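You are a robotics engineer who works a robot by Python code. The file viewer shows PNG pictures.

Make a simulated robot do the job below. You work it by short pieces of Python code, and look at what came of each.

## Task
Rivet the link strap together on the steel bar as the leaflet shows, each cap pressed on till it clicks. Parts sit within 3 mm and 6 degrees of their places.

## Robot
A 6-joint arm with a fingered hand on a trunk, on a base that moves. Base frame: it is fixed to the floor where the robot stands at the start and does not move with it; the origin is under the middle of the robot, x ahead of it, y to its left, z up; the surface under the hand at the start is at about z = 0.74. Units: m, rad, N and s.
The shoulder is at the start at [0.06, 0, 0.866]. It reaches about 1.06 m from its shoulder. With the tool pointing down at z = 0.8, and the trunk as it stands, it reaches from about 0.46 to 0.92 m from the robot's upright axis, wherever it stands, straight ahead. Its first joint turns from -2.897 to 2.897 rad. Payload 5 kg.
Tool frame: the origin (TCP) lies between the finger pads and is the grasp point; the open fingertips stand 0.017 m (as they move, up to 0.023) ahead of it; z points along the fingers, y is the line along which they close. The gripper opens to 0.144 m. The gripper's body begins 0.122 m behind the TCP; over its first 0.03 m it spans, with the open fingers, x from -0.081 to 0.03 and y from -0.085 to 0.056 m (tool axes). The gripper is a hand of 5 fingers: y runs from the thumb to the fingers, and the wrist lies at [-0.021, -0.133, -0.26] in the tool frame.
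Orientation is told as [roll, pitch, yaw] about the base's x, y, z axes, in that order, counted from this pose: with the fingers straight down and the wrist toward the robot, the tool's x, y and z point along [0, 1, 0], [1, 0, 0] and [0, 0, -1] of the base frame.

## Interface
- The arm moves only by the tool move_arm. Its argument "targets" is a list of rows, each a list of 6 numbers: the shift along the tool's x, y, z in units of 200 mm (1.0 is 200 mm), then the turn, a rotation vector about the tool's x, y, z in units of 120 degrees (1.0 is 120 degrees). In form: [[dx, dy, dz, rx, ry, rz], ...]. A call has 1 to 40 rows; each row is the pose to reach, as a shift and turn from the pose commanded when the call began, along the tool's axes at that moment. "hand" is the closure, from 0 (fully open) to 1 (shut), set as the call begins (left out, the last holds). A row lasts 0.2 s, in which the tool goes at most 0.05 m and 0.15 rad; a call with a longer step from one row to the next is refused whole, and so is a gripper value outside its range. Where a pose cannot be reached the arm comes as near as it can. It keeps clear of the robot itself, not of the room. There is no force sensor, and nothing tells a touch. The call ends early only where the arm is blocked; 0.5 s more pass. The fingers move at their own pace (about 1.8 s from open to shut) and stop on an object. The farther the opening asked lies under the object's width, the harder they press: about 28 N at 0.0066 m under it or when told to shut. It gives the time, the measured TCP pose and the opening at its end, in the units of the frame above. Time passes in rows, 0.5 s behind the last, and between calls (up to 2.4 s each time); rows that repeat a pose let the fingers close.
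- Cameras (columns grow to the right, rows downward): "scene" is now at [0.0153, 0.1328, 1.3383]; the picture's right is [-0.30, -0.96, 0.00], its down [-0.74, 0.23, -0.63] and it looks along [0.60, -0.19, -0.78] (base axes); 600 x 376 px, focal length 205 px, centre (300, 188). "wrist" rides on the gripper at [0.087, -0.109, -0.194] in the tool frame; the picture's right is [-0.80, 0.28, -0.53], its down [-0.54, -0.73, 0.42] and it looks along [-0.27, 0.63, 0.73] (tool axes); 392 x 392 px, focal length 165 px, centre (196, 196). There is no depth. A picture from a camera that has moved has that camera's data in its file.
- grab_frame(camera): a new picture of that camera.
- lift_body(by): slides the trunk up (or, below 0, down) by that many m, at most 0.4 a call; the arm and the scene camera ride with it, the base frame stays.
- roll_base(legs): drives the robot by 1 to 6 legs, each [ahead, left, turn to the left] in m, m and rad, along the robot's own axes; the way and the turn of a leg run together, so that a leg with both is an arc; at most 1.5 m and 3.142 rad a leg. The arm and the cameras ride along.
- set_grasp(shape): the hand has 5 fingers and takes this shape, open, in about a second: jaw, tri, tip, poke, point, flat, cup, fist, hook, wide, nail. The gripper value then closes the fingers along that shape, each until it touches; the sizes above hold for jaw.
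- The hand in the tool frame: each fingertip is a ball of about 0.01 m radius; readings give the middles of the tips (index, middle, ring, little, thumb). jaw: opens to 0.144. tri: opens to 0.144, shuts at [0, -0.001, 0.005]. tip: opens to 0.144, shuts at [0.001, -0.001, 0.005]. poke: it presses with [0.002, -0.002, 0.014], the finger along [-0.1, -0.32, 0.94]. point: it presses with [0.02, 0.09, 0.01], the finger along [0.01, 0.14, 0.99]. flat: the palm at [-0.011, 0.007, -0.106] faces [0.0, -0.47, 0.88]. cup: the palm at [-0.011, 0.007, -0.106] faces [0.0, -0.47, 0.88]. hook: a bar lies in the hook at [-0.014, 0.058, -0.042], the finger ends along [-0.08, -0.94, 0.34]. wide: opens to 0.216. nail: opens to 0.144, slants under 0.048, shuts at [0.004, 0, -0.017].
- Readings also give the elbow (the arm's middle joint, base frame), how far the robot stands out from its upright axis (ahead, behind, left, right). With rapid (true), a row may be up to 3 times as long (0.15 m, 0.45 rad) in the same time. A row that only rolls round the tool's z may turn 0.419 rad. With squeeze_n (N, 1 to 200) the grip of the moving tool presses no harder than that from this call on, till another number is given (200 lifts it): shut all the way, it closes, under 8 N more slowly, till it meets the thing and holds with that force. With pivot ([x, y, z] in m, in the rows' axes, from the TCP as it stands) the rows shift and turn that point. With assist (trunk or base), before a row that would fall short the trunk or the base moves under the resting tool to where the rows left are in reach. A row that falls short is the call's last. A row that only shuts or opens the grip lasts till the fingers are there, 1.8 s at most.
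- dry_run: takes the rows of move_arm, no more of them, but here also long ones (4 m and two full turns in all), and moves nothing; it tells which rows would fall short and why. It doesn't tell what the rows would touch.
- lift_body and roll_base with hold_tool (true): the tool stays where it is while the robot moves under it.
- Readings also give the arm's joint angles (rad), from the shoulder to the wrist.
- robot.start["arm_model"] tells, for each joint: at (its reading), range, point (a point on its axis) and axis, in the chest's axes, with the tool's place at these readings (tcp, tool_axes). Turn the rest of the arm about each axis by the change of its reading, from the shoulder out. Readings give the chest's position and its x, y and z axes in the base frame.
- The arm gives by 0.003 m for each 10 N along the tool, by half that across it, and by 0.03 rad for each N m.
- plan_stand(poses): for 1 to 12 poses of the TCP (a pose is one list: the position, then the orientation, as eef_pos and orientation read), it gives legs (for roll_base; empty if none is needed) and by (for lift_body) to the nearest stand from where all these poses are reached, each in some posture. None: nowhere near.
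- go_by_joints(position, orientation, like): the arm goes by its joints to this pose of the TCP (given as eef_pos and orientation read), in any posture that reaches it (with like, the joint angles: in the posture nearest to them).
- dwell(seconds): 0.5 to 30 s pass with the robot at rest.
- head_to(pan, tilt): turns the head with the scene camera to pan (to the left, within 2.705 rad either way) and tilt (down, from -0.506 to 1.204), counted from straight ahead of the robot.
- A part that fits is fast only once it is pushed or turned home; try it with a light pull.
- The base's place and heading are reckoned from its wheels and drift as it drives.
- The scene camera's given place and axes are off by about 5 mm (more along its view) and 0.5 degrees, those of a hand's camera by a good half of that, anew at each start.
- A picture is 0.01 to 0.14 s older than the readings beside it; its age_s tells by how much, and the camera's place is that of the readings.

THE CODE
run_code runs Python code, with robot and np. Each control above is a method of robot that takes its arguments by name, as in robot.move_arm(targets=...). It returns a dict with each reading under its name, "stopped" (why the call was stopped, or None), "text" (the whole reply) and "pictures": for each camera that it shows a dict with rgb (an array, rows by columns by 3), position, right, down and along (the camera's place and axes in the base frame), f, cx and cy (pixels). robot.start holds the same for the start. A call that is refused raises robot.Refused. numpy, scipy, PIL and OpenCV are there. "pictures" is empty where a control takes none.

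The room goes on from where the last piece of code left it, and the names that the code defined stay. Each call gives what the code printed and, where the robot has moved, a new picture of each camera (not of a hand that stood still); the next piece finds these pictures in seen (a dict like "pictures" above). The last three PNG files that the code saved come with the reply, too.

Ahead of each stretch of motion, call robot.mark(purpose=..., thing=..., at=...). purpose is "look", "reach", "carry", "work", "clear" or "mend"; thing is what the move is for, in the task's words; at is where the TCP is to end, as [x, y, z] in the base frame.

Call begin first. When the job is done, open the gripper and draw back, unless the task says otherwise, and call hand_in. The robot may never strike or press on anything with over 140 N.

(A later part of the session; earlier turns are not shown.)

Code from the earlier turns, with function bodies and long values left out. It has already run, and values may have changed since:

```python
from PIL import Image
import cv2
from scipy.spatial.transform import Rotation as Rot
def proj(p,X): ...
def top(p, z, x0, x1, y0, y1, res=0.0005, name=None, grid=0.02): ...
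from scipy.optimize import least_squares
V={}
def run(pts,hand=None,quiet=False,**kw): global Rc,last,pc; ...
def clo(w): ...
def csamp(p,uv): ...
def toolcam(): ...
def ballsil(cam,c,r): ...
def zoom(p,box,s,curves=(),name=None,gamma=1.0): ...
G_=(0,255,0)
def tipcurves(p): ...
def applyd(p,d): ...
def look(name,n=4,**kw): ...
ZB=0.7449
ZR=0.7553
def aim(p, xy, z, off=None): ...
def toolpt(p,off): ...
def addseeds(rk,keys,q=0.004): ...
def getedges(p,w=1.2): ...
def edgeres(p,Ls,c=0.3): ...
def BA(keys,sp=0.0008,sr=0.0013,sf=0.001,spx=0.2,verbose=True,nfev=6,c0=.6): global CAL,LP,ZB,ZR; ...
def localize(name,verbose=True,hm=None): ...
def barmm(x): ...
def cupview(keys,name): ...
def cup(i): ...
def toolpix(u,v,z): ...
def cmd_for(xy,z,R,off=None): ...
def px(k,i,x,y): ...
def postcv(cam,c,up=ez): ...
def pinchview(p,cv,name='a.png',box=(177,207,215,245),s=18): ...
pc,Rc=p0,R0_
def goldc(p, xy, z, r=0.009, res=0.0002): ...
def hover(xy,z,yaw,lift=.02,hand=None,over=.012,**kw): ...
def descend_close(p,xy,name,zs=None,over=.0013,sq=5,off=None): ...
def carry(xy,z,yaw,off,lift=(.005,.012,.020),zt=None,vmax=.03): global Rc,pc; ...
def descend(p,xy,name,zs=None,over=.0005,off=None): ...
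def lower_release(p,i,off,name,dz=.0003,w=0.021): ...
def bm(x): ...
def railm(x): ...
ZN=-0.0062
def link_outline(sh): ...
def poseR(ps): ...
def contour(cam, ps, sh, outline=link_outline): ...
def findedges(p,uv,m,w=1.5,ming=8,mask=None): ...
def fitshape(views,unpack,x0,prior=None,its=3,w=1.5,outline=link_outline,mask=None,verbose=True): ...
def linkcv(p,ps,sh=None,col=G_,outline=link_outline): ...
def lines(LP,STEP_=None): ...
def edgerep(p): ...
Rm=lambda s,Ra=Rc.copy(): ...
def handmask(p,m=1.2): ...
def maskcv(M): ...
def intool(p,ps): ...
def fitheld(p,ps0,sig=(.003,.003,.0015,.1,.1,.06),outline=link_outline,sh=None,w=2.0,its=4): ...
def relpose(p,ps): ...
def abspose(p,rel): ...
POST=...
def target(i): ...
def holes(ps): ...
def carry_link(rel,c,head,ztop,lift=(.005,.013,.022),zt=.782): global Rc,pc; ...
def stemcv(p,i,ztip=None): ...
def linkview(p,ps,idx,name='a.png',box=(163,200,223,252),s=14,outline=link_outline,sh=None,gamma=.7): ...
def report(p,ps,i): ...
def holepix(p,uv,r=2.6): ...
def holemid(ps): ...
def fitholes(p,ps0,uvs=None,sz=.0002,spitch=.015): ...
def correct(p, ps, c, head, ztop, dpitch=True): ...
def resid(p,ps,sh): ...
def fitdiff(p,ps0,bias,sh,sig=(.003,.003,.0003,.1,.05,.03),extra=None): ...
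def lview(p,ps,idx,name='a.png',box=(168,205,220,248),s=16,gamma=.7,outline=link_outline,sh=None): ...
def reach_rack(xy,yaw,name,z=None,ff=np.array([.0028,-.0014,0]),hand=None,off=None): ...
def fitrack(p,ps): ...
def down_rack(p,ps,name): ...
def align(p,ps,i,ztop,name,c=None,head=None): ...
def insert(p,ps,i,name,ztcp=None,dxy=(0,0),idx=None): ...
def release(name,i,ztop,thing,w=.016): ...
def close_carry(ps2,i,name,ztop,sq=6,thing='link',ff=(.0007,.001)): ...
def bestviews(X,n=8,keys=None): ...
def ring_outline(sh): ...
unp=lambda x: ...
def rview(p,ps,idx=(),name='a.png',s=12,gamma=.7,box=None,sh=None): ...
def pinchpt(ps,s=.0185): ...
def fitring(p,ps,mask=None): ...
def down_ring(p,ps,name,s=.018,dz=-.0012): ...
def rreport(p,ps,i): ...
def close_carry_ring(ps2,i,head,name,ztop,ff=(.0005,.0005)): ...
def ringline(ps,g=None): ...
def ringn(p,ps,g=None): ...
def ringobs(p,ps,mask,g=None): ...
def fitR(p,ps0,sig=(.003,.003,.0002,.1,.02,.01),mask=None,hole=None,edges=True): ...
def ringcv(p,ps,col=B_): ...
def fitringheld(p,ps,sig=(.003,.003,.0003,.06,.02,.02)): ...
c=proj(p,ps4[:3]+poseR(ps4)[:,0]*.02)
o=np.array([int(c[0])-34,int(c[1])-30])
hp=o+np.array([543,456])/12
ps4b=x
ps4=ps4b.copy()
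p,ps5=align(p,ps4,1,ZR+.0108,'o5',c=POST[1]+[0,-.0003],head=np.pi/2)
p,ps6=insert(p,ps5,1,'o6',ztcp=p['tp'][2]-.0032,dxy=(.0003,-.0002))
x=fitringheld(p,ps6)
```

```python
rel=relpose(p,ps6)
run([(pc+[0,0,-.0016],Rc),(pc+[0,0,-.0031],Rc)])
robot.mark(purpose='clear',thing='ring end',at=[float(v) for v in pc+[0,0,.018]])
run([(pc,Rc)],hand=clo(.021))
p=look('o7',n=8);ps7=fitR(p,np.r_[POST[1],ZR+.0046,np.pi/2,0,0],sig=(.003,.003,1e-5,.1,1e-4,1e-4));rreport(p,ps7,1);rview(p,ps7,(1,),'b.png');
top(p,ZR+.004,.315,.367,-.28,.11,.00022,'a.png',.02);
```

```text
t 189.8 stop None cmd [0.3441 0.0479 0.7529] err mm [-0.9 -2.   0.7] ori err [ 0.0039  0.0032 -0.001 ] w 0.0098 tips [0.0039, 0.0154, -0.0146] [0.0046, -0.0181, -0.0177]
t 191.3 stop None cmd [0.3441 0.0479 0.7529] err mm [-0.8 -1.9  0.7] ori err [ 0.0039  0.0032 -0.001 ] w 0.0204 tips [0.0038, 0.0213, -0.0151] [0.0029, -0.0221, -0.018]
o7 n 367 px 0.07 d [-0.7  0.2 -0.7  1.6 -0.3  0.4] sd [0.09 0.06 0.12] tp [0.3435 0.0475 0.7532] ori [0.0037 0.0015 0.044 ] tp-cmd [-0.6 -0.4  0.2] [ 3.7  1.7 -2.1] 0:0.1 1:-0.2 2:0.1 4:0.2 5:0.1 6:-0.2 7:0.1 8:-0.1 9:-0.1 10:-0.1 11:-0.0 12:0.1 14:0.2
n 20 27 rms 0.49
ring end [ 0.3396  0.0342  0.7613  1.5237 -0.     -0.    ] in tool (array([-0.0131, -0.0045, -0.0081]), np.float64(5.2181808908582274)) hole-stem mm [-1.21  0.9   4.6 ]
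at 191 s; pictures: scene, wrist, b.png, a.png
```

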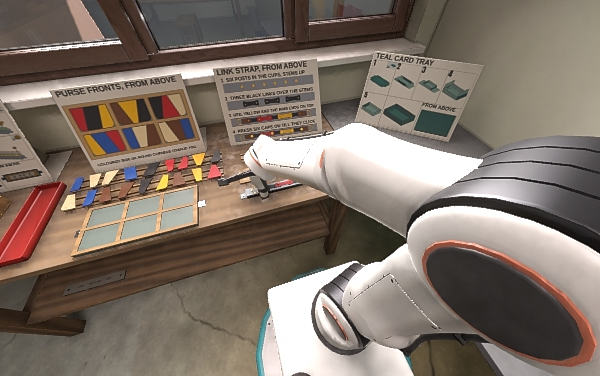

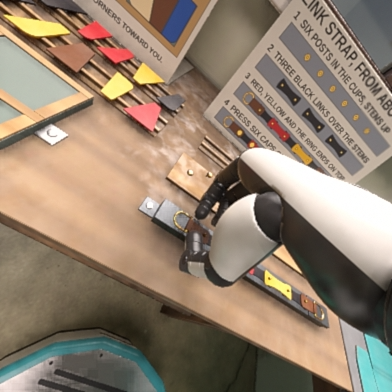

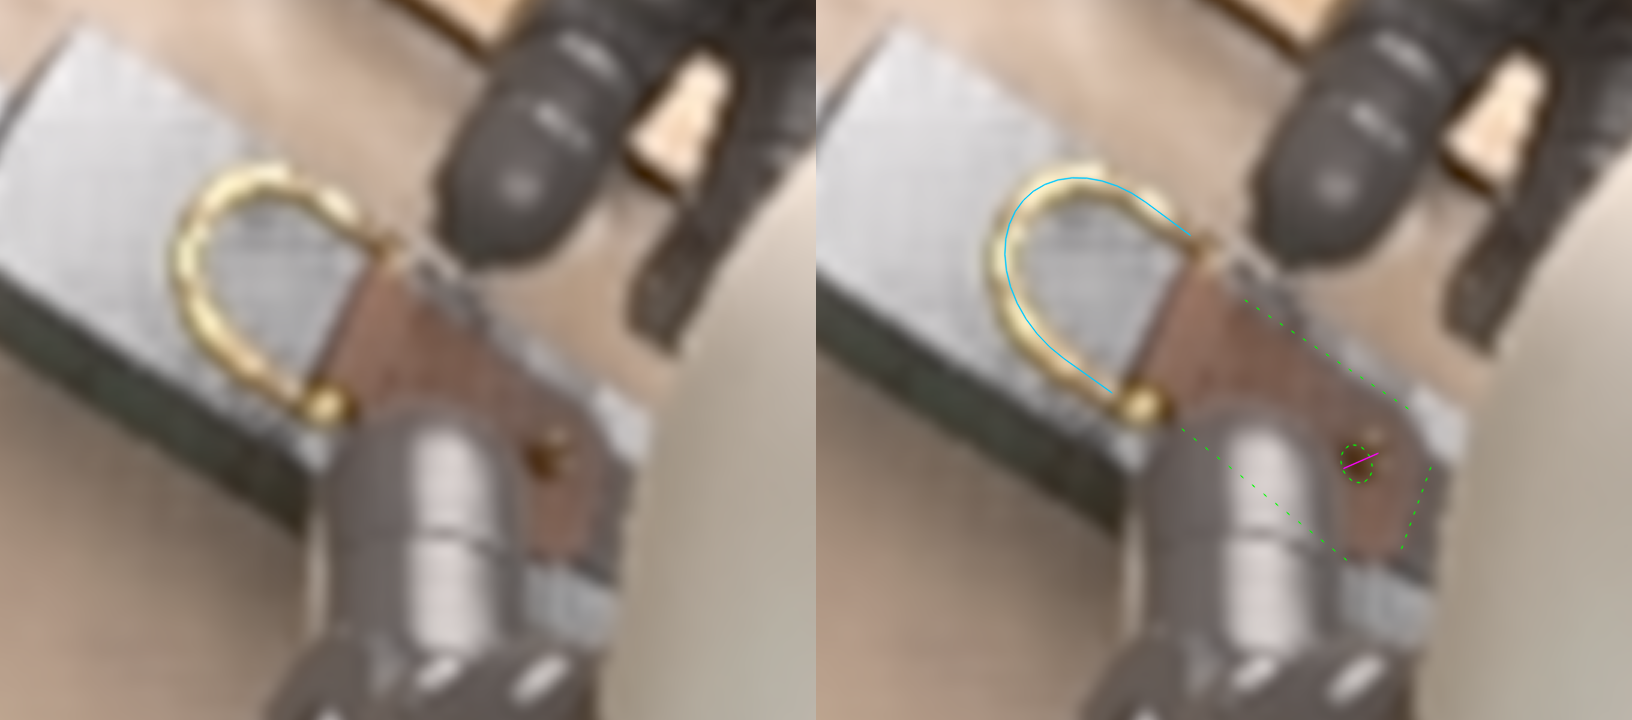

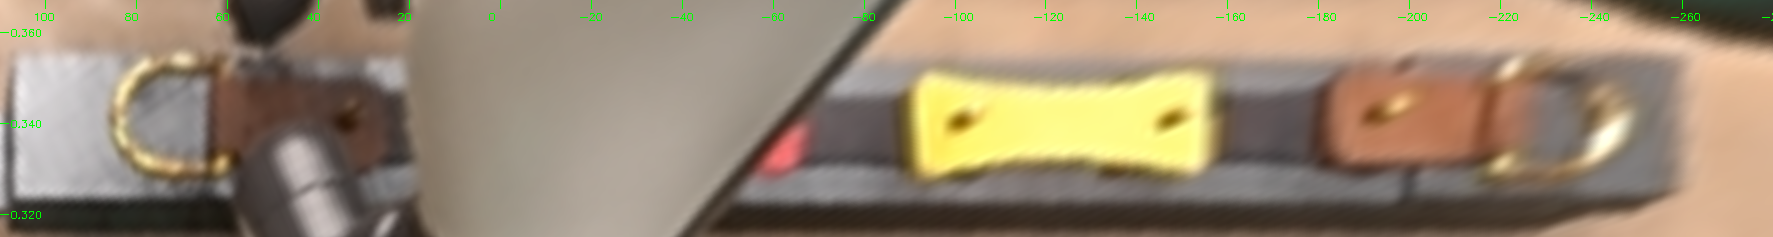

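```python
print(list(V))
st=robot.start['pictures']
print(st.keys(),st['wrist']['position'])
ims=[top(st['wrist'],.75,.39,.48,-.29,.13,.00025,None,.02)]
for k in ['W1','a3','g2','n1','n4','m8']:
    q=V.get(k) or globals().get(k)
    ims.append(top(q,.75,.39,.48,-.29,.13,.00025,None,.02))
Image.fromarray(np.vstack(ims[:4])).save('a.png');Image.fromarray(np.vstack(ims[4:])).save('b.png')
```

```text
['a1', 'a2', 'w0', 'w1', 'a3', 'a4', 'a5', 'a6', 'a7', 'a8', 'a9', 'b1', 'b2', 'b3', 'b4', 'b5', 'b6', 'b7', 'c1', 'cd', 'c4', 'cl', 'cr', 'd1', 'dd', 'd4', 'e1', 'e2', 'e3', 'e4', 'el', 'er', 'f1', 'f2', 'f3', 'f4', 'fl', 'fr', 'g1', 'g2', 'g3', 'g4', 'gl', 'gr', 'h1', 'h2', 'h3', 'h4', 'h5', 'h6', 'h7', 'h8', 'h9', 'i1', 'i2', 'i3', 'i4', 'i5', 'i6', 'i7', 'j1', 'j2', 'j3', 'j4', 'j5', 'j6', 'j7', 'k1', 'k2', 'k3', 'k4', 'k5', 'k6', 'k7', 'k8', 'k9', 'm1', 'm2', 'm3', 'm4', 'm5', 'm6', 'm8', 'm9', 'n1', 'n2', 'n3', 'n4', 'n5', 'n6', 'n7', 'o1', 'o2', 'o3', 'o4', 'o5', 'o6', 'o7']
dict_keys(['scene', 'wrist']) [ 0.3816 -0.0154  1.2342]
at 191 s; pictures: a.png, b.png
```

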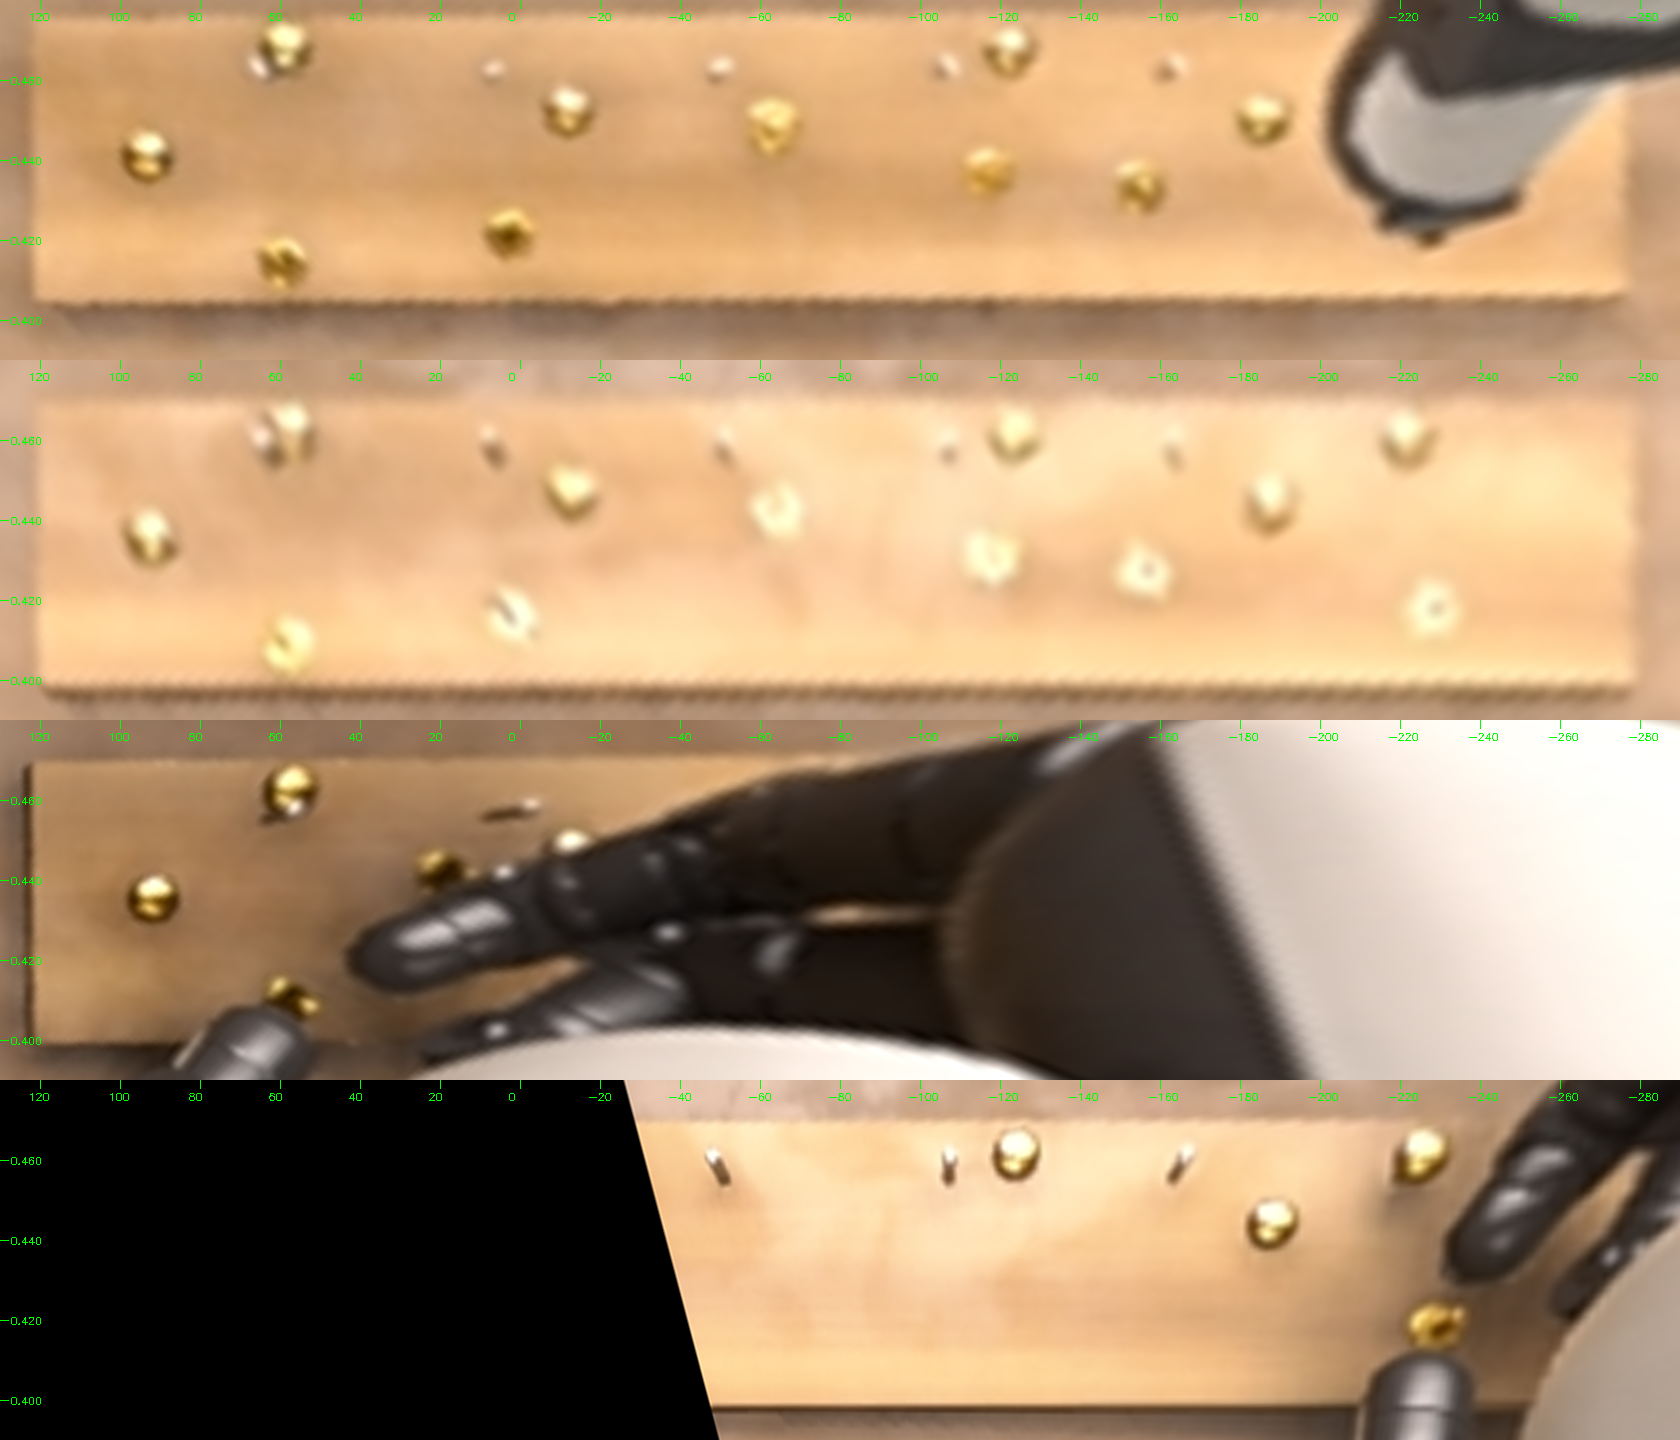

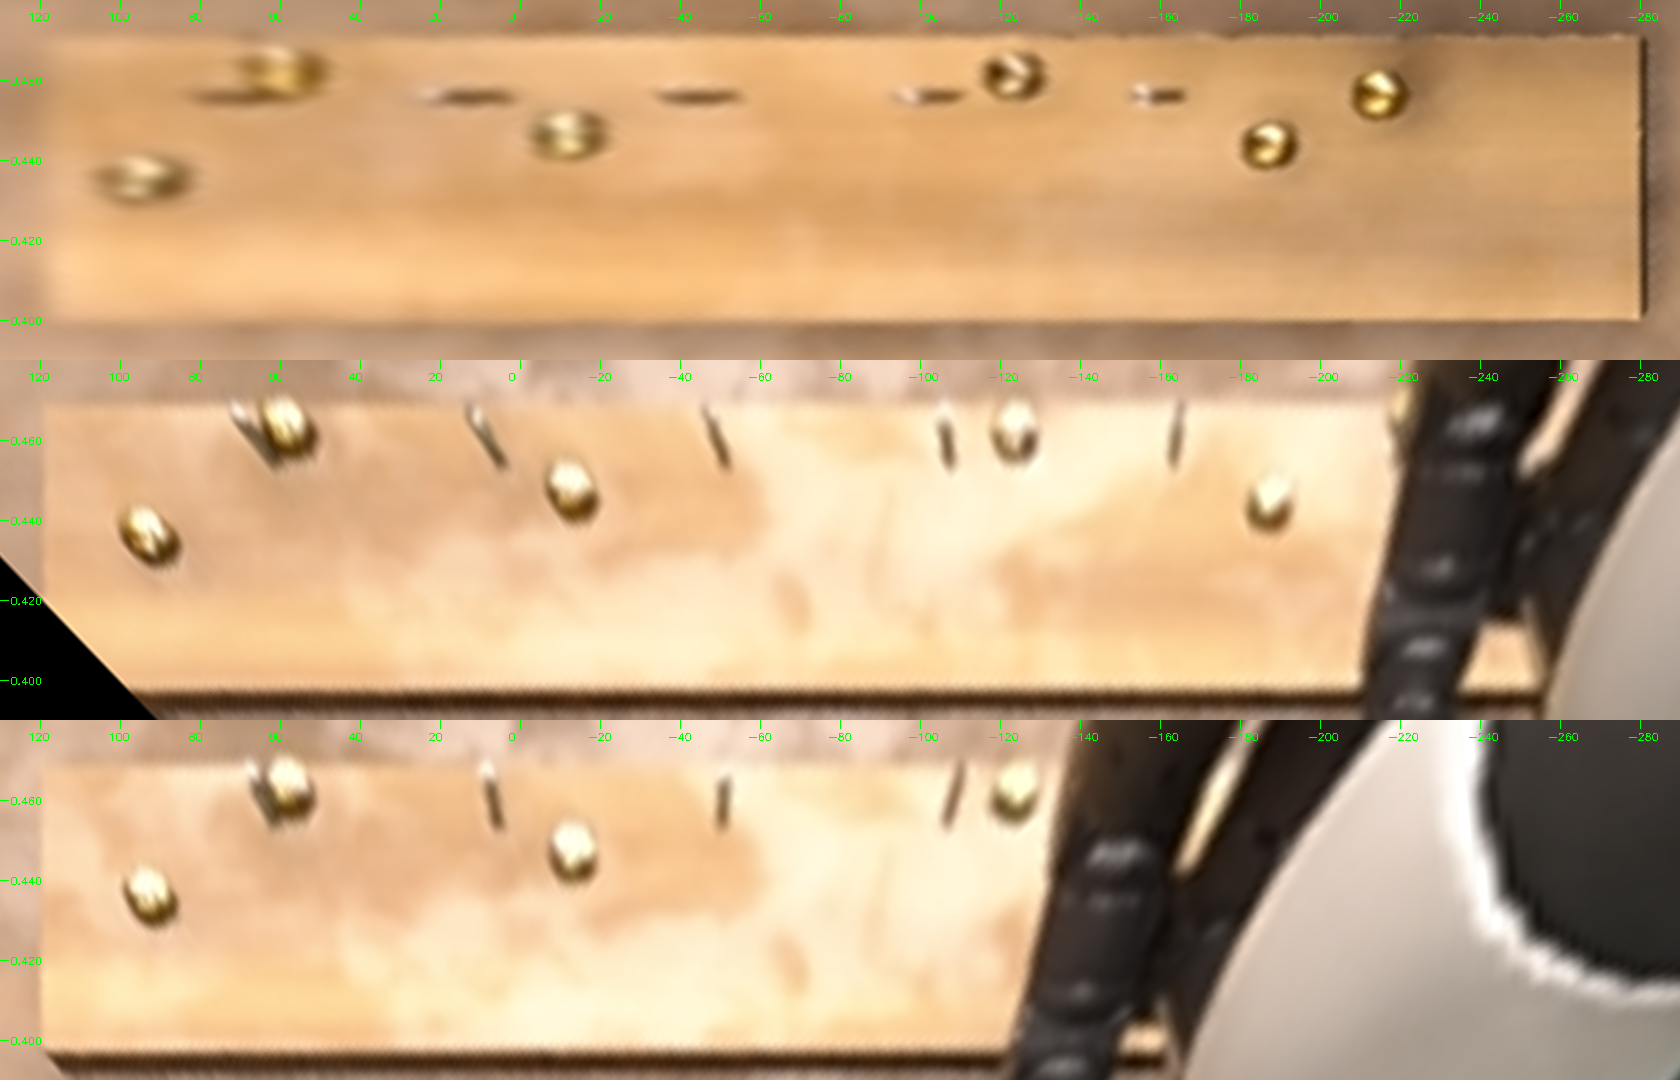

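```python
CAPS={1:[.436,.092,.75],2:[.462,.056,.75],3:[.447,-.013,.75],4:[.4615,-.1235,.75],5:[.4445,-.188,.75],6:[.457,-.219,.761]}
def bestviews2(X,n=8):
    out=[]
    for k,q in V.items():
        if 'position' not in q or 'tp' not in q: continue
        u=proj(q,np.array(X));d=np.array(X)-q['position']
        if d@q['along']<.02 or u.min()<10 or u.max()>382: continue
        if 'hm' in q and q['hm'][int(u[1]),int(u[0])]: continue
        J=np.array([proj(q,np.array(X)+e*1e-3)-u for e in np.eye(3)])
        sv=np.linalg.svd(J)[1];out.append((float(np.sqrt(sv.prod()).round(2)),k,int(np.rad2deg(np.arcsin(-d[2]/np.linalg.norm(d))))))
    return sorted(out,key=lambda t:-t[0])[:n]
def persp(q,X,size=.024,n=200,gamma=1):
    # a virtual camera that looks straight at X, vertical up
    X=np.array(X);d=X-q['position'];d/=np.linalg.norm(d);r=np.cross(d,[0,0,1]);r/=np.linalg.norm(r);dn=np.cross(d,r)
    g=(np.arange(n)+.5-n/2)/n*size;Pn=X+g[None,:,None]*r+g[:,None,None]*dn
    uv=proj(q,Pn).astype(np.float32);im=cv2.remap(q['rgb'],uv[...,0]-.5,uv[...,1]-.5,cv2.INTER_CUBIC)
    return ((im/255.)**gamma*255).astype(np.uint8)
rows=[]
for i,X in CAPS.items():
    b=bestviews2(X,60);sel=[];used=set()
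    for t in b:
        key=t[1][0]+str(t[2]//4)
        if key in used: continue
        used.add(key);sel.append(t)
    sel=sel[:8];print(i,sel)
    rows.append(np.hstack([persp(V[k],X) for _,k,_ in sel]+[np.zeros((200,200,3),np.uint8)]*(8-len(sel))))
Image.fromarray(np.vstack(rows)).save('a.png')
```

```text
1 [(1.15, 'i2', 44), (1.1, 'cd', 59), (1.07, 'n6', 34), (1.04, 'c1', 61), (0.89, 'j6', 36), (0.87, 'el', 43), (0.86, 'a8', 60), (0.86, 'd4', 43)]
2 [(1.79, 'e3', 80), (1.21, 'j2', 48), (1.07, 'gl', 38), (0.98, 'i2', 48), (0.89, 'cd', 57), (0.88, 'n6', 34), (0.75, 'a8', 51), (0.75, 'j6', 36)]
3 [(1.09, 'e3', 75), (1.06, 'dd', 75), (1.06, 'm2', 44), (1.05, 'e1', 76), (1.02, 'd1', 77), (0.87, 'gl', 44), (0.85, 'j2', 45), (0.79, 'cd', 59)]
4 [(0.91, 'g3', 60), (0.83, 'k2', 47), (0.8, 'k1', 49), (0.71, 'b2', 37), (0.69, 'dd', 51), (0.67, 'd1', 53), (0.67, 'e1', 52), (0.63, 'gl', 43)]
5 [(0.78, 'b3', 32), (0.76, 'g2', 56), (0.73, 'n2', 50), (0.71, 'n1', 52), (0.58, 'gl', 42), (0.57, 'n6', 42), (0.43, 'a7', 28), (0.4, 'w0', 69)]
6 [(0.81, 'n2', 55), (0.79, 'b3', 28), (0.79, 'n1', 57), (0.71, 'g2', 48), (0.56, 'gl', 37), (0.42, 'a7', 25), (0.32, 'w1', 60)]
at 191 s; pictures: a.png
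```

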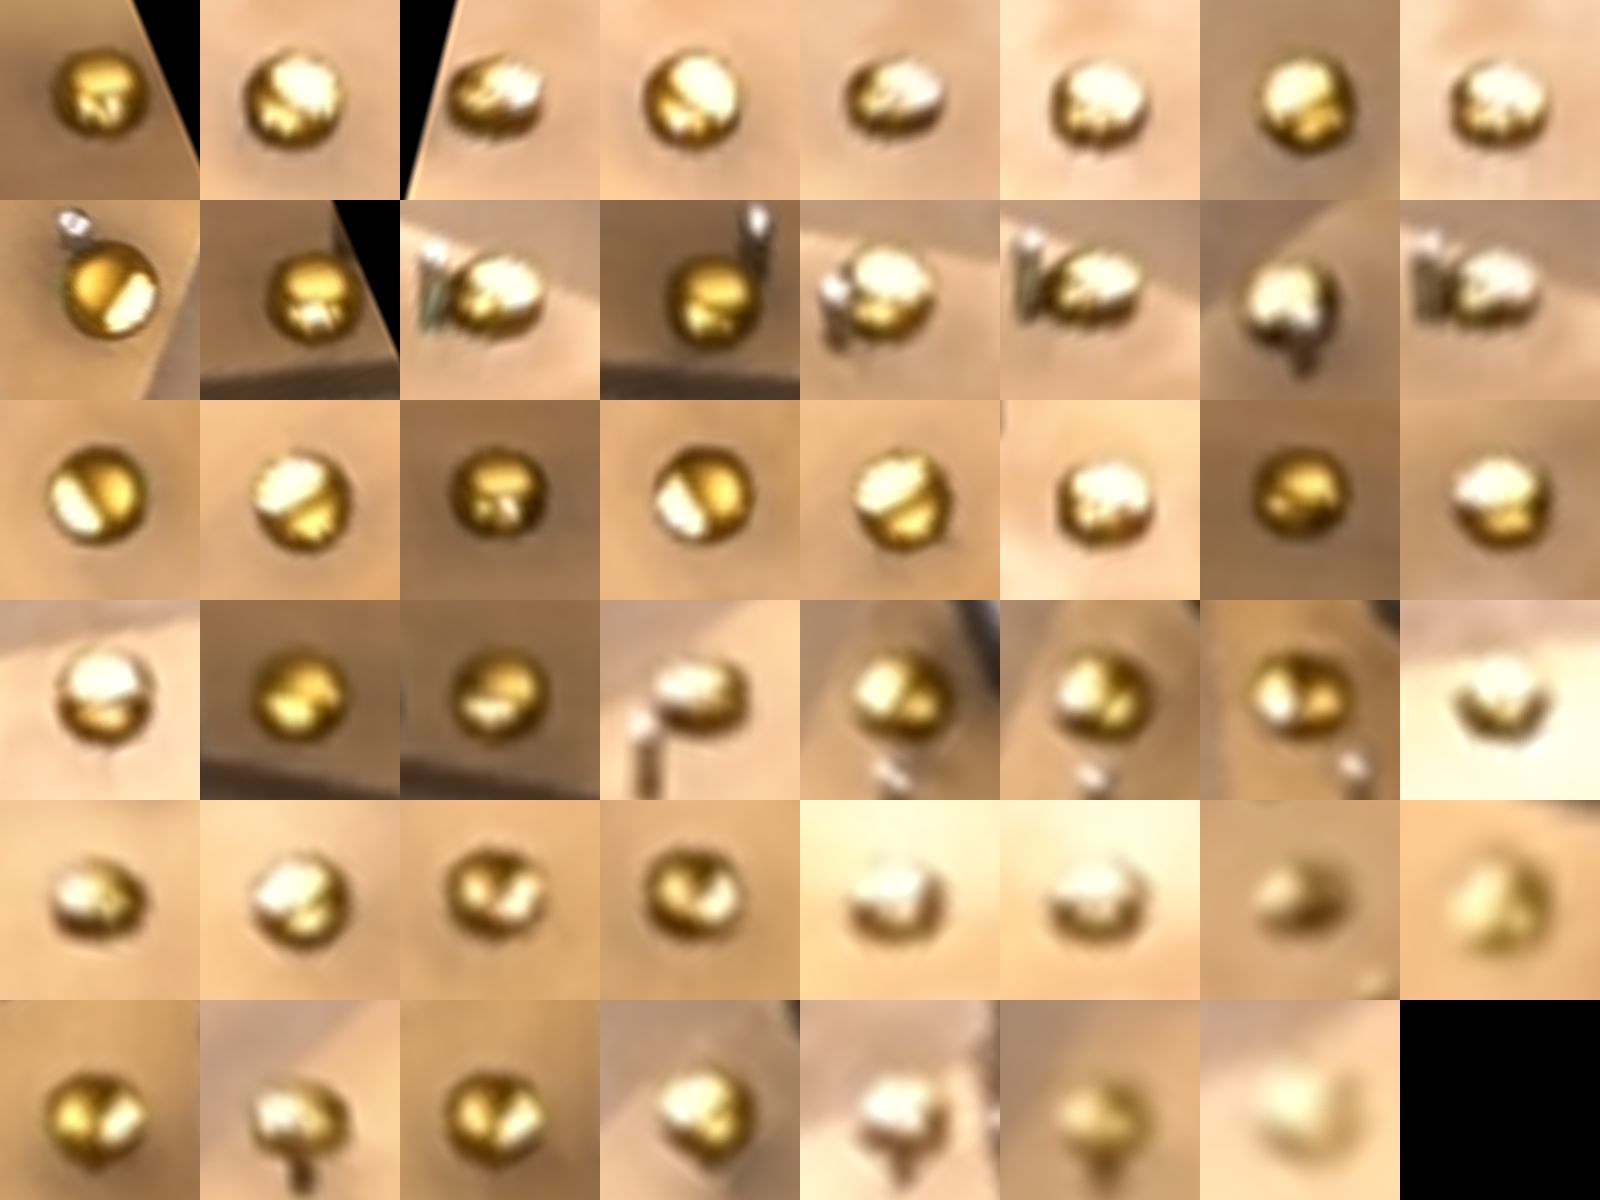

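```python
from scipy.spatial import ConvexHull
CS=dict(r=.006,hc=.003,hd=.0022)
def cappts(c,cs=None,tilt=(0,0)):
    cs=cs or CS;a=np.linspace(0,2*np.pi,48,endpoint=False);ring=np.stack([np.cos(a),np.sin(a)],1)
    prof=[(cs['r'],0)]+[(cs['r']*np.cos(t),cs['hc']+cs['hd']*np.sin(t)) for t in np.linspace(0,1.45,9)]
    X=np.concatenate([np.c_[ring*r,np.full(48,z)] for r,z in prof])
    return X@Rot.from_rotvec([tilt[0],tilt[1],0]).as_matrix().T+np.array(c)[:3]
ANG=np.linspace(0,2*np.pi,28,endpoint=False);DIRS=np.stack([np.cos(ANG),np.sin(ANG)],1)
def capsil(p,c,cs=None,tilt=(0,0)):
    uv=proj(p,cappts(c,cs,tilt));s=uv@DIRS.T;w=np.exp((s-s.max(0))/.02);w/=w.sum(0);return w.T@uv,s.max(0)
def capedges(p,c,cs=None,tilt=(0,0),w=1.2,mask=None):
    uv,_=capsil(p,c,cs,tilt);m=DIRS
    s=np.arange(-w-.5,w+.51,.1);t=np.stack([-m[:,1],m[:,0]],1)
    pr=csamp(p,uv[:,None,None,:]+s[None,:,None,None]*m[:,None,None,:]+np.array([-.3,.3])[None,None,:,None]*t[:,None,None,:]).mean(2).astype(float)
    g=(pr[:,10:]-pr[:,:-10]).sum(2)/3   # dark rim inside, brighter outside
    i=g.argmax(1);gm=g.max(1);ok=(gm>8)&(i>0)&(i<g.shape[1]-1)
    mask=p['hm'] if mask is None else mask;ui=np.clip(uv.astype(int),0,391);ok&=mask[ui[:,1],ui[:,0]]==0
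    return ((uv+m*s[5+i][:,None])*m).sum(1),ok,gm
def capcv(p,c,cs=None,tilt=(0,0),col=G_):
    uv,_=capsil(p,c,cs,tilt);return [(np.r_[uv,uv[:1]],col)]
VS={1:['i2','cd','c1','j6','el','a8','d4','i1','a9'],2:['e3','j2','gl','i2','cd','e2','i1'],3:['e3','dd','m2','e1','d1','gl','j2','cd','m1'],4:['g3','k2','k1','b2','dd','d1','e1','g2','n2'],5:['b3','g2','n2','n1','gl','g1'],6:['n2','b3','n1','g2','gl','g1']}
C={i:np.r_[X[:2],ZB if i<6 else .7585] for i,X in CAPS.items()}
cs=dict(CS)
for it in range(4):
    O=[(i,V[k])+capedges(V[k],C[i],cs) for i in VS for k in VS[i]]
    def un(x): return {i:np.r_[x[2*i-2:2*i],ZB if i<6 else x[12]] for i in range(1,7)},dict(r=x[13],hc=x[14],hd=x[15])
    def f(x):
        Cc,c_=un(x);return np.concatenate([((capsil(q,Cc[i],c_)[1]-e)*np.clip(gm/30,.3,1))[ok] for i,q,e,ok,gm in O])
    s=least_squares(f,np.r_[np.concatenate([C[i][:2] for i in range(1,7)]),C[6][2],list(cs.values())],x_scale=1e-3,loss='cauchy',f_scale=.25)
    C,cs=un(s.x)
print(C,cs,np.std(s.fun),len(s.fun))
ims=[]
for i in VS:
    r_=[]
    for k in VS[i][:6]:
        u=proj(V[k],C[i]+[0,0,.002]).astype(int);r_.append(zoom(V[k],(u[0]-12,u[1]-12,u[0]+12,u[1]+12),10,capcv(V[k],C[i],cs)))
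    ims.append(np.hstack(r_))
Image.fromarray(np.vstack(ims)).save('a.png')
```

```text
{1: array([0.4352, 0.0921, 0.7479]), 2: array([0.4623, 0.0577, 0.7479]), 3: array([ 0.4463, -0.0131,  0.7479]), 4: array([ 0.4615, -0.1239,  0.7479]), 5: array([ 0.4443, -0.1878,  0.7479]), 6: array([ 0.4566, -0.2199,  0.7558])} {'r': np.float64(0.00561684212679164), 'hc': np.float64(0.004750879370346194), 'hd': np.float64(-0.00017174806640669101)} 0.337157800666499 1101
at 191 s; pictures: a.png
```

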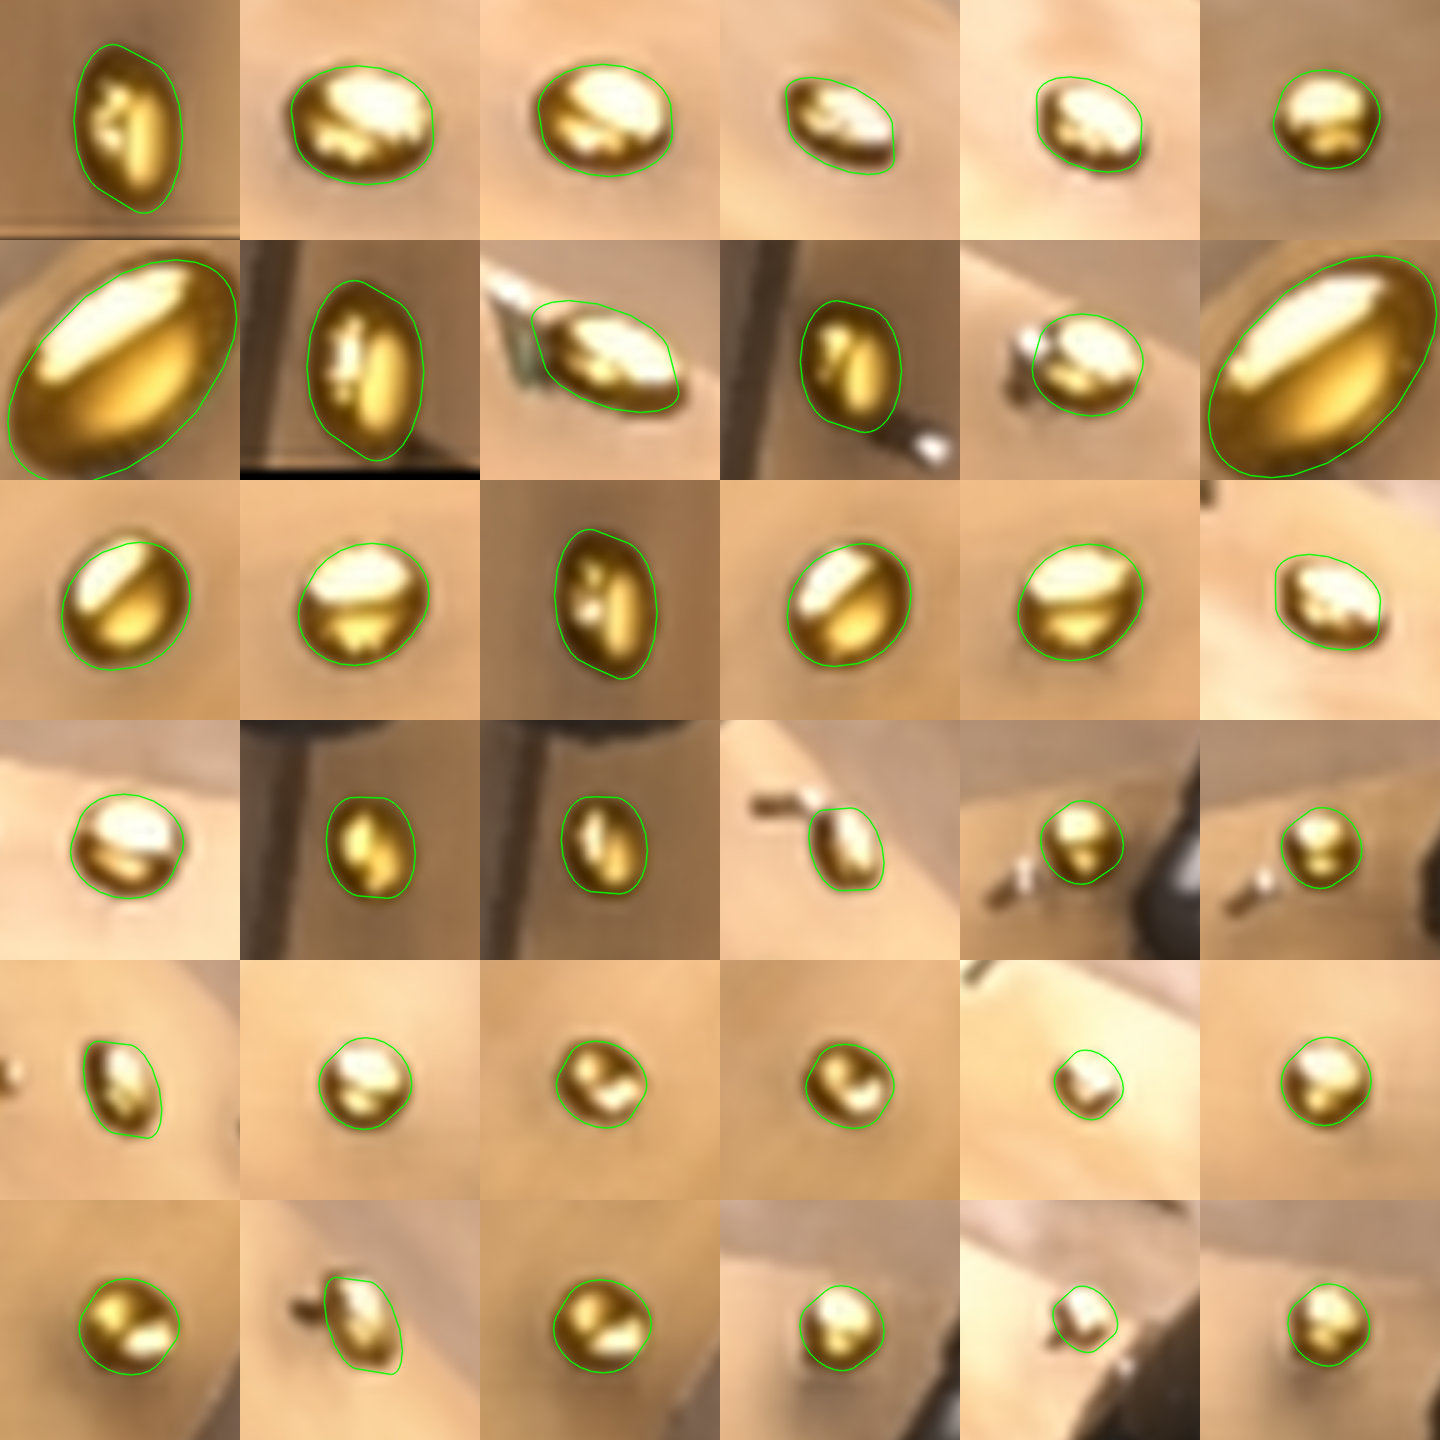

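```python
ks=['e2','e3','e4','f2','f3','f4','g2','g3','g4','b4','c4','d4']
ims=[zoom(V[k],(180,210,212,242),12,[],gamma=.7) for k in ks]
Image.fromarray(np.vstack([np.hstack(ims[i:i+3]) for i in range(0,12,3)])).save('a.png')
for k in ks: print(k,V[k]['r']['width'],V[k]['r']['fingertips'][0],V[k]['r']['fingertips'][4])
```

```text
e2 0.0211 [0.0039, 0.0213, -0.0157] [0.0024, -0.0224, -0.0182]
e3 0.0036 [0.0054, 0.0113, -0.0161] [0.0025, -0.0148, -0.0166]
e4 0.0032 [0.0052, 0.0107, -0.0151] [0.0025, -0.0148, -0.0166]
f2 0.0209 [0.004, 0.021, -0.0154] [0.0024, -0.0216, -0.0167]
f3 0.0032 [0.0047, 0.0107, -0.0168] [0.0034, -0.0151, -0.0168]
f4 0.0027 [0.0049, 0.0112, -0.0156] [0.0034, -0.0151, -0.0168]
g2 0.0205 [0.004, 0.0201, -0.0156] [0.0033, -0.022, -0.0169]
g3 0.0045 [0.005, 0.011, -0.0167] [0.0027, -0.0141, -0.0177]
g4 0.0048 [0.0052, 0.0109, -0.0164] [0.0027, -0.0141, -0.0177]
b4 0.0031 [0.0049, 0.0104, -0.0149] [0.0031, -0.0145, -0.0183]
c4 0.0044 [0.005, 0.0118, -0.0157] [0.0025, -0.0148, -0.0178]
d4 0.0003 [0.0044, 0.0068, -0.0152] [0.0035, -0.0101, -0.0181]
at 191 s; pictures: a.png
```

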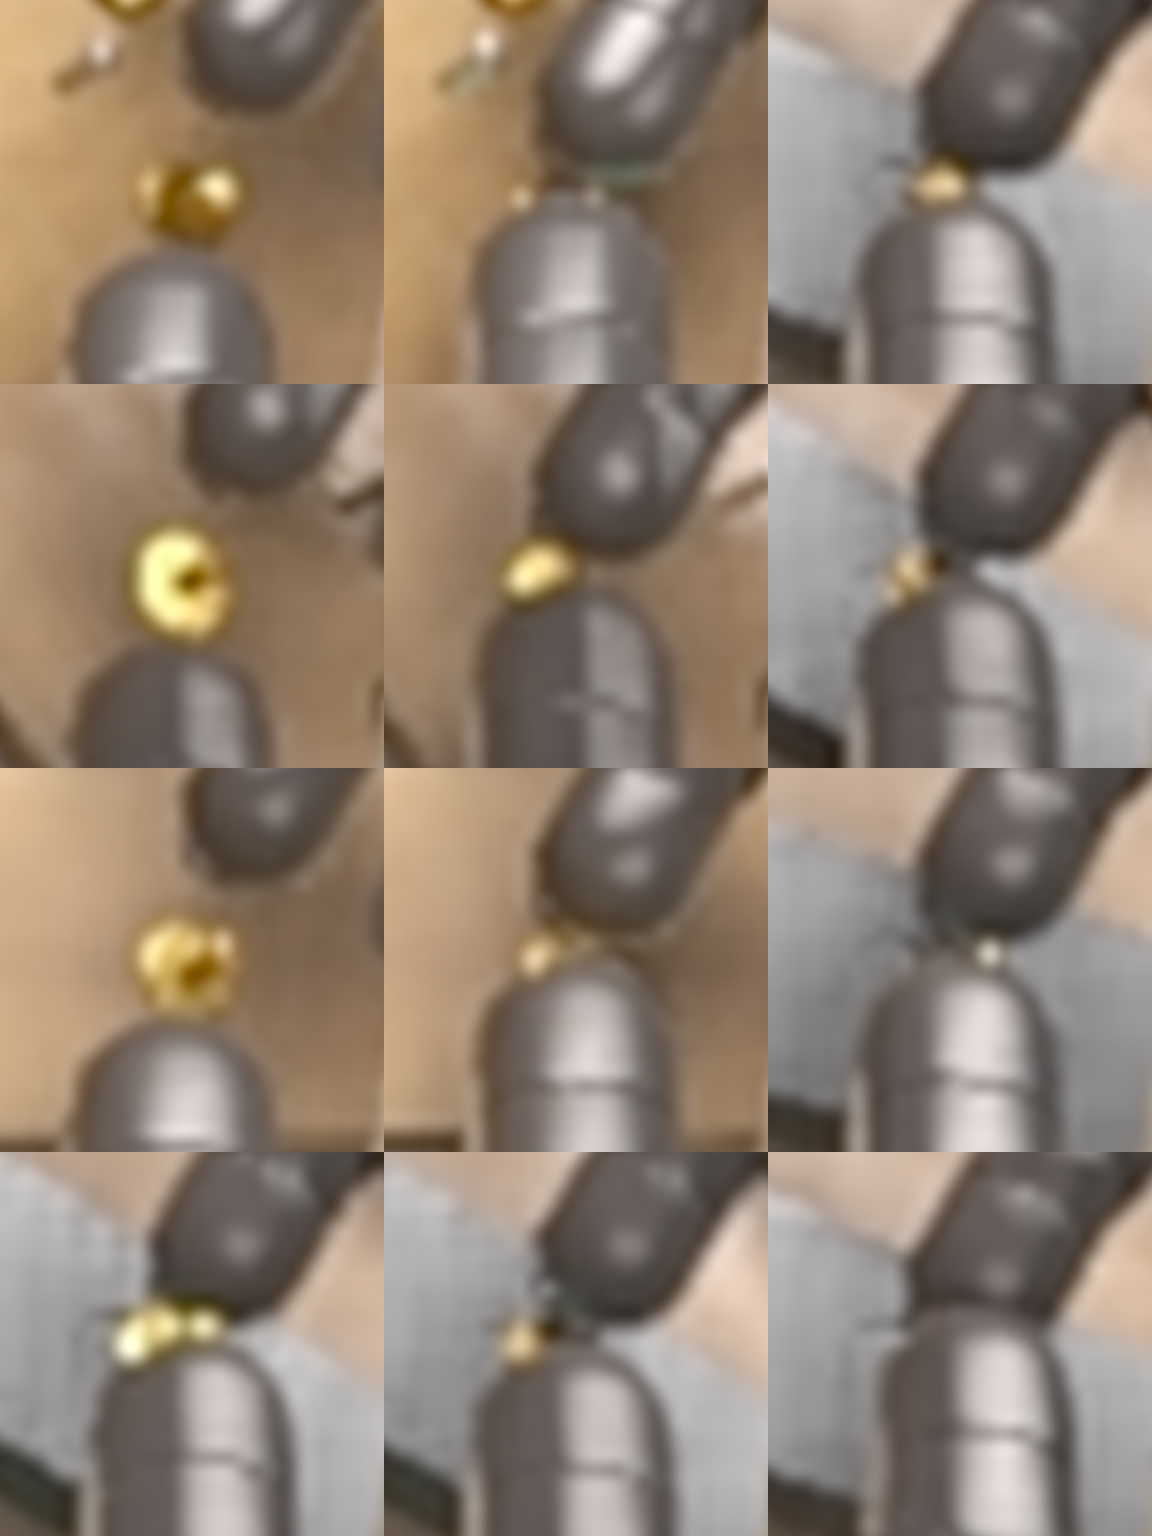

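```python
ks=['m4','m6','m8','m9','n1','n2','n4','n5','n7','o4','o6','o7']
def vis(q,X):
    u=proj(q,np.array(X));return u.min()>8 and u.max()<384 and not handmask(q,2)[int(u[1]),int(u[0])]
rows=[]
for i in range(1,7):
    X=np.r_[POST[i],ZR+.0066];r_=[]
    for k in ks:
        if vis(V[k],X):
            im=persp(V[k],X,.016,130,.8).copy();cv2.drawMarker(im,(65,65),(0,255,0),cv2.MARKER_CROSS,8,1);cv2.putText(im,k,(2,12),0,.4,(255,255,255),1)
        else: im=np.zeros((130,130,3),np.uint8)
        r_.append(im)
    rows.append(np.hstack(r_))
Image.fromarray(np.vstack(rows)).save('a.png')
```

```text
at 191 s; pictures: a.png
```

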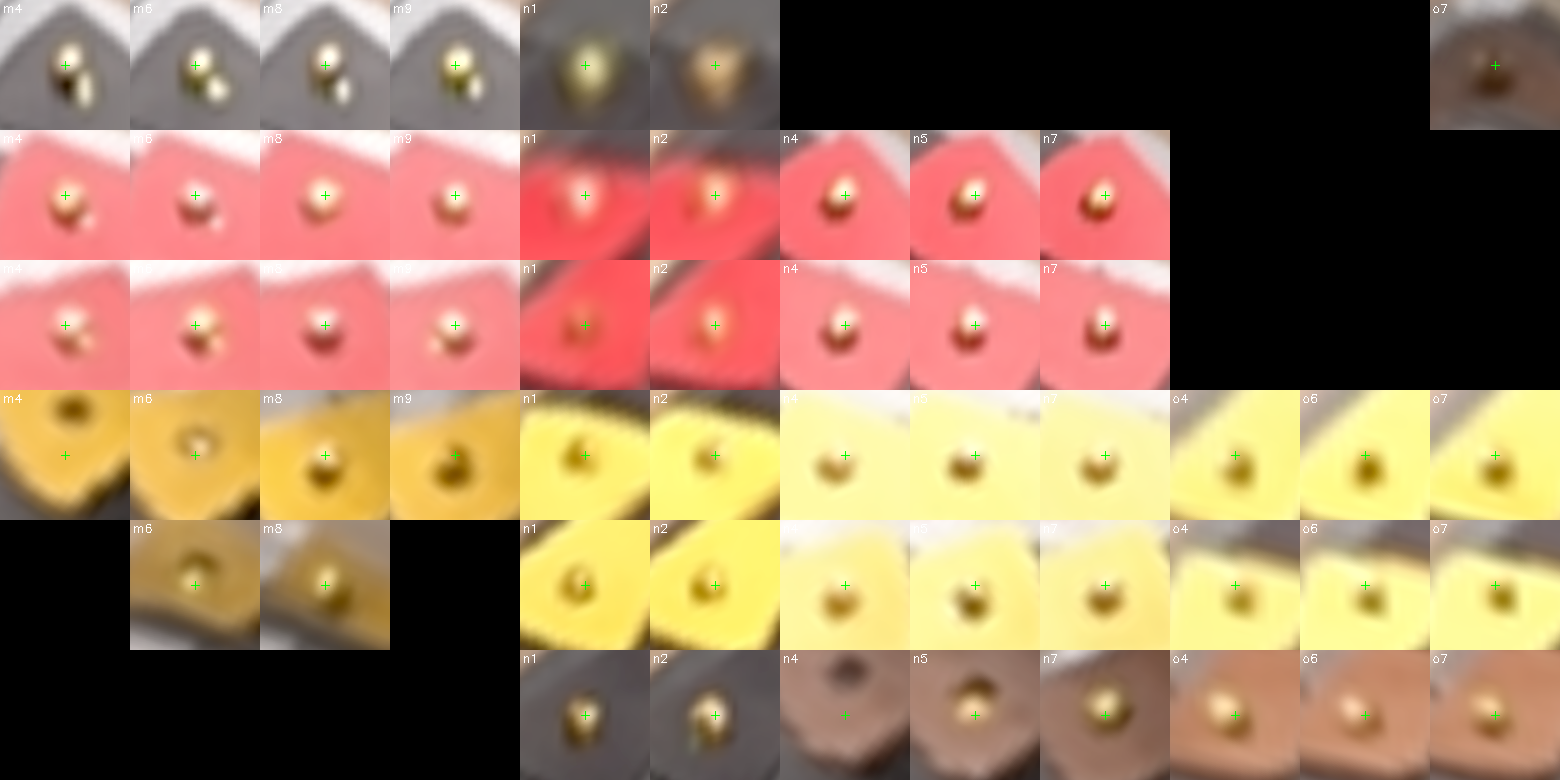

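```python
CS=dict(r=.0056,hc=.0042,hd=.0016)
def fitcap(p,c0,mask=None,cs=None,zfree=False,w=1.5):
    c=np.array(c0,float);mask=handmask(p) if mask is None else mask
    for it in range(4):
        e,ok,gm=capedges(p,c,cs,w=w if it==0 else 1.,mask=mask)
        s=least_squares(lambda x:((capsil(p,np.r_[x[:2],c0[2]],cs)[1]-e)*np.clip(gm/30,.3,1))[ok],c[:2],x_scale=1e-3,loss='cauchy',f_scale=.25);c=np.r_[s.x,c0[2]]
    print('cap',c,'n',ok.sum(),'rms',np.std(s.fun).round(2),'in tool',p['tR'].T@(c-p['tp']));return c
def capview(p,c,name='a.png',idx=(),box=(177,207,215,245),s=18):
    return pinchview(p,capcv(p,c)+sum([stemcv(p,i,ZR+.0087) for i in idx],[]),name,box,s)
c=C[1]
robot.mark(purpose='reach',thing='cap',at=[float(c[0]),float(c[1])-.003,0.742])
hover(c[:2]+[.0005,.001],ZB+ZN+.011,0.)
p=look('p1',n=6);c1=fitcap(p,c);capview(p,c1);
```

```text
t 193.0 stop None cmd [0.4357 0.0904 0.7527] err mm [-0.1 -1.3  1.1] ori err [-0.001  0.002  0.006] w 0.0203 tips [0.0038, 0.0213, -0.0151] [0.0029, -0.0221, -0.018]
p1 n 244 px 0.07 d [ 0.5  0.8 -0.4  1.1 -0.3 -1.3] sd [0.04 0.04 0.09] tp [0.4361 0.0901 0.7532] ori [-0.0019  0.0012  0.0081] tp-cmd [ 0.4 -0.4  0.5] [-1.9  1.2  8.1] 0:-0.1 1:-0.1 2:0.0 3:0.1 4:0.0 5:0.1 6:-0.1 7:-0.0 8:0.1 9:0.5 11:0.0
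cap [0.4372 0.0927 0.7479] n 10 rms 0.19 in tool [0.0026 0.0011 0.0053]
at 193 s; pictures: scene, wrist, a.png
```

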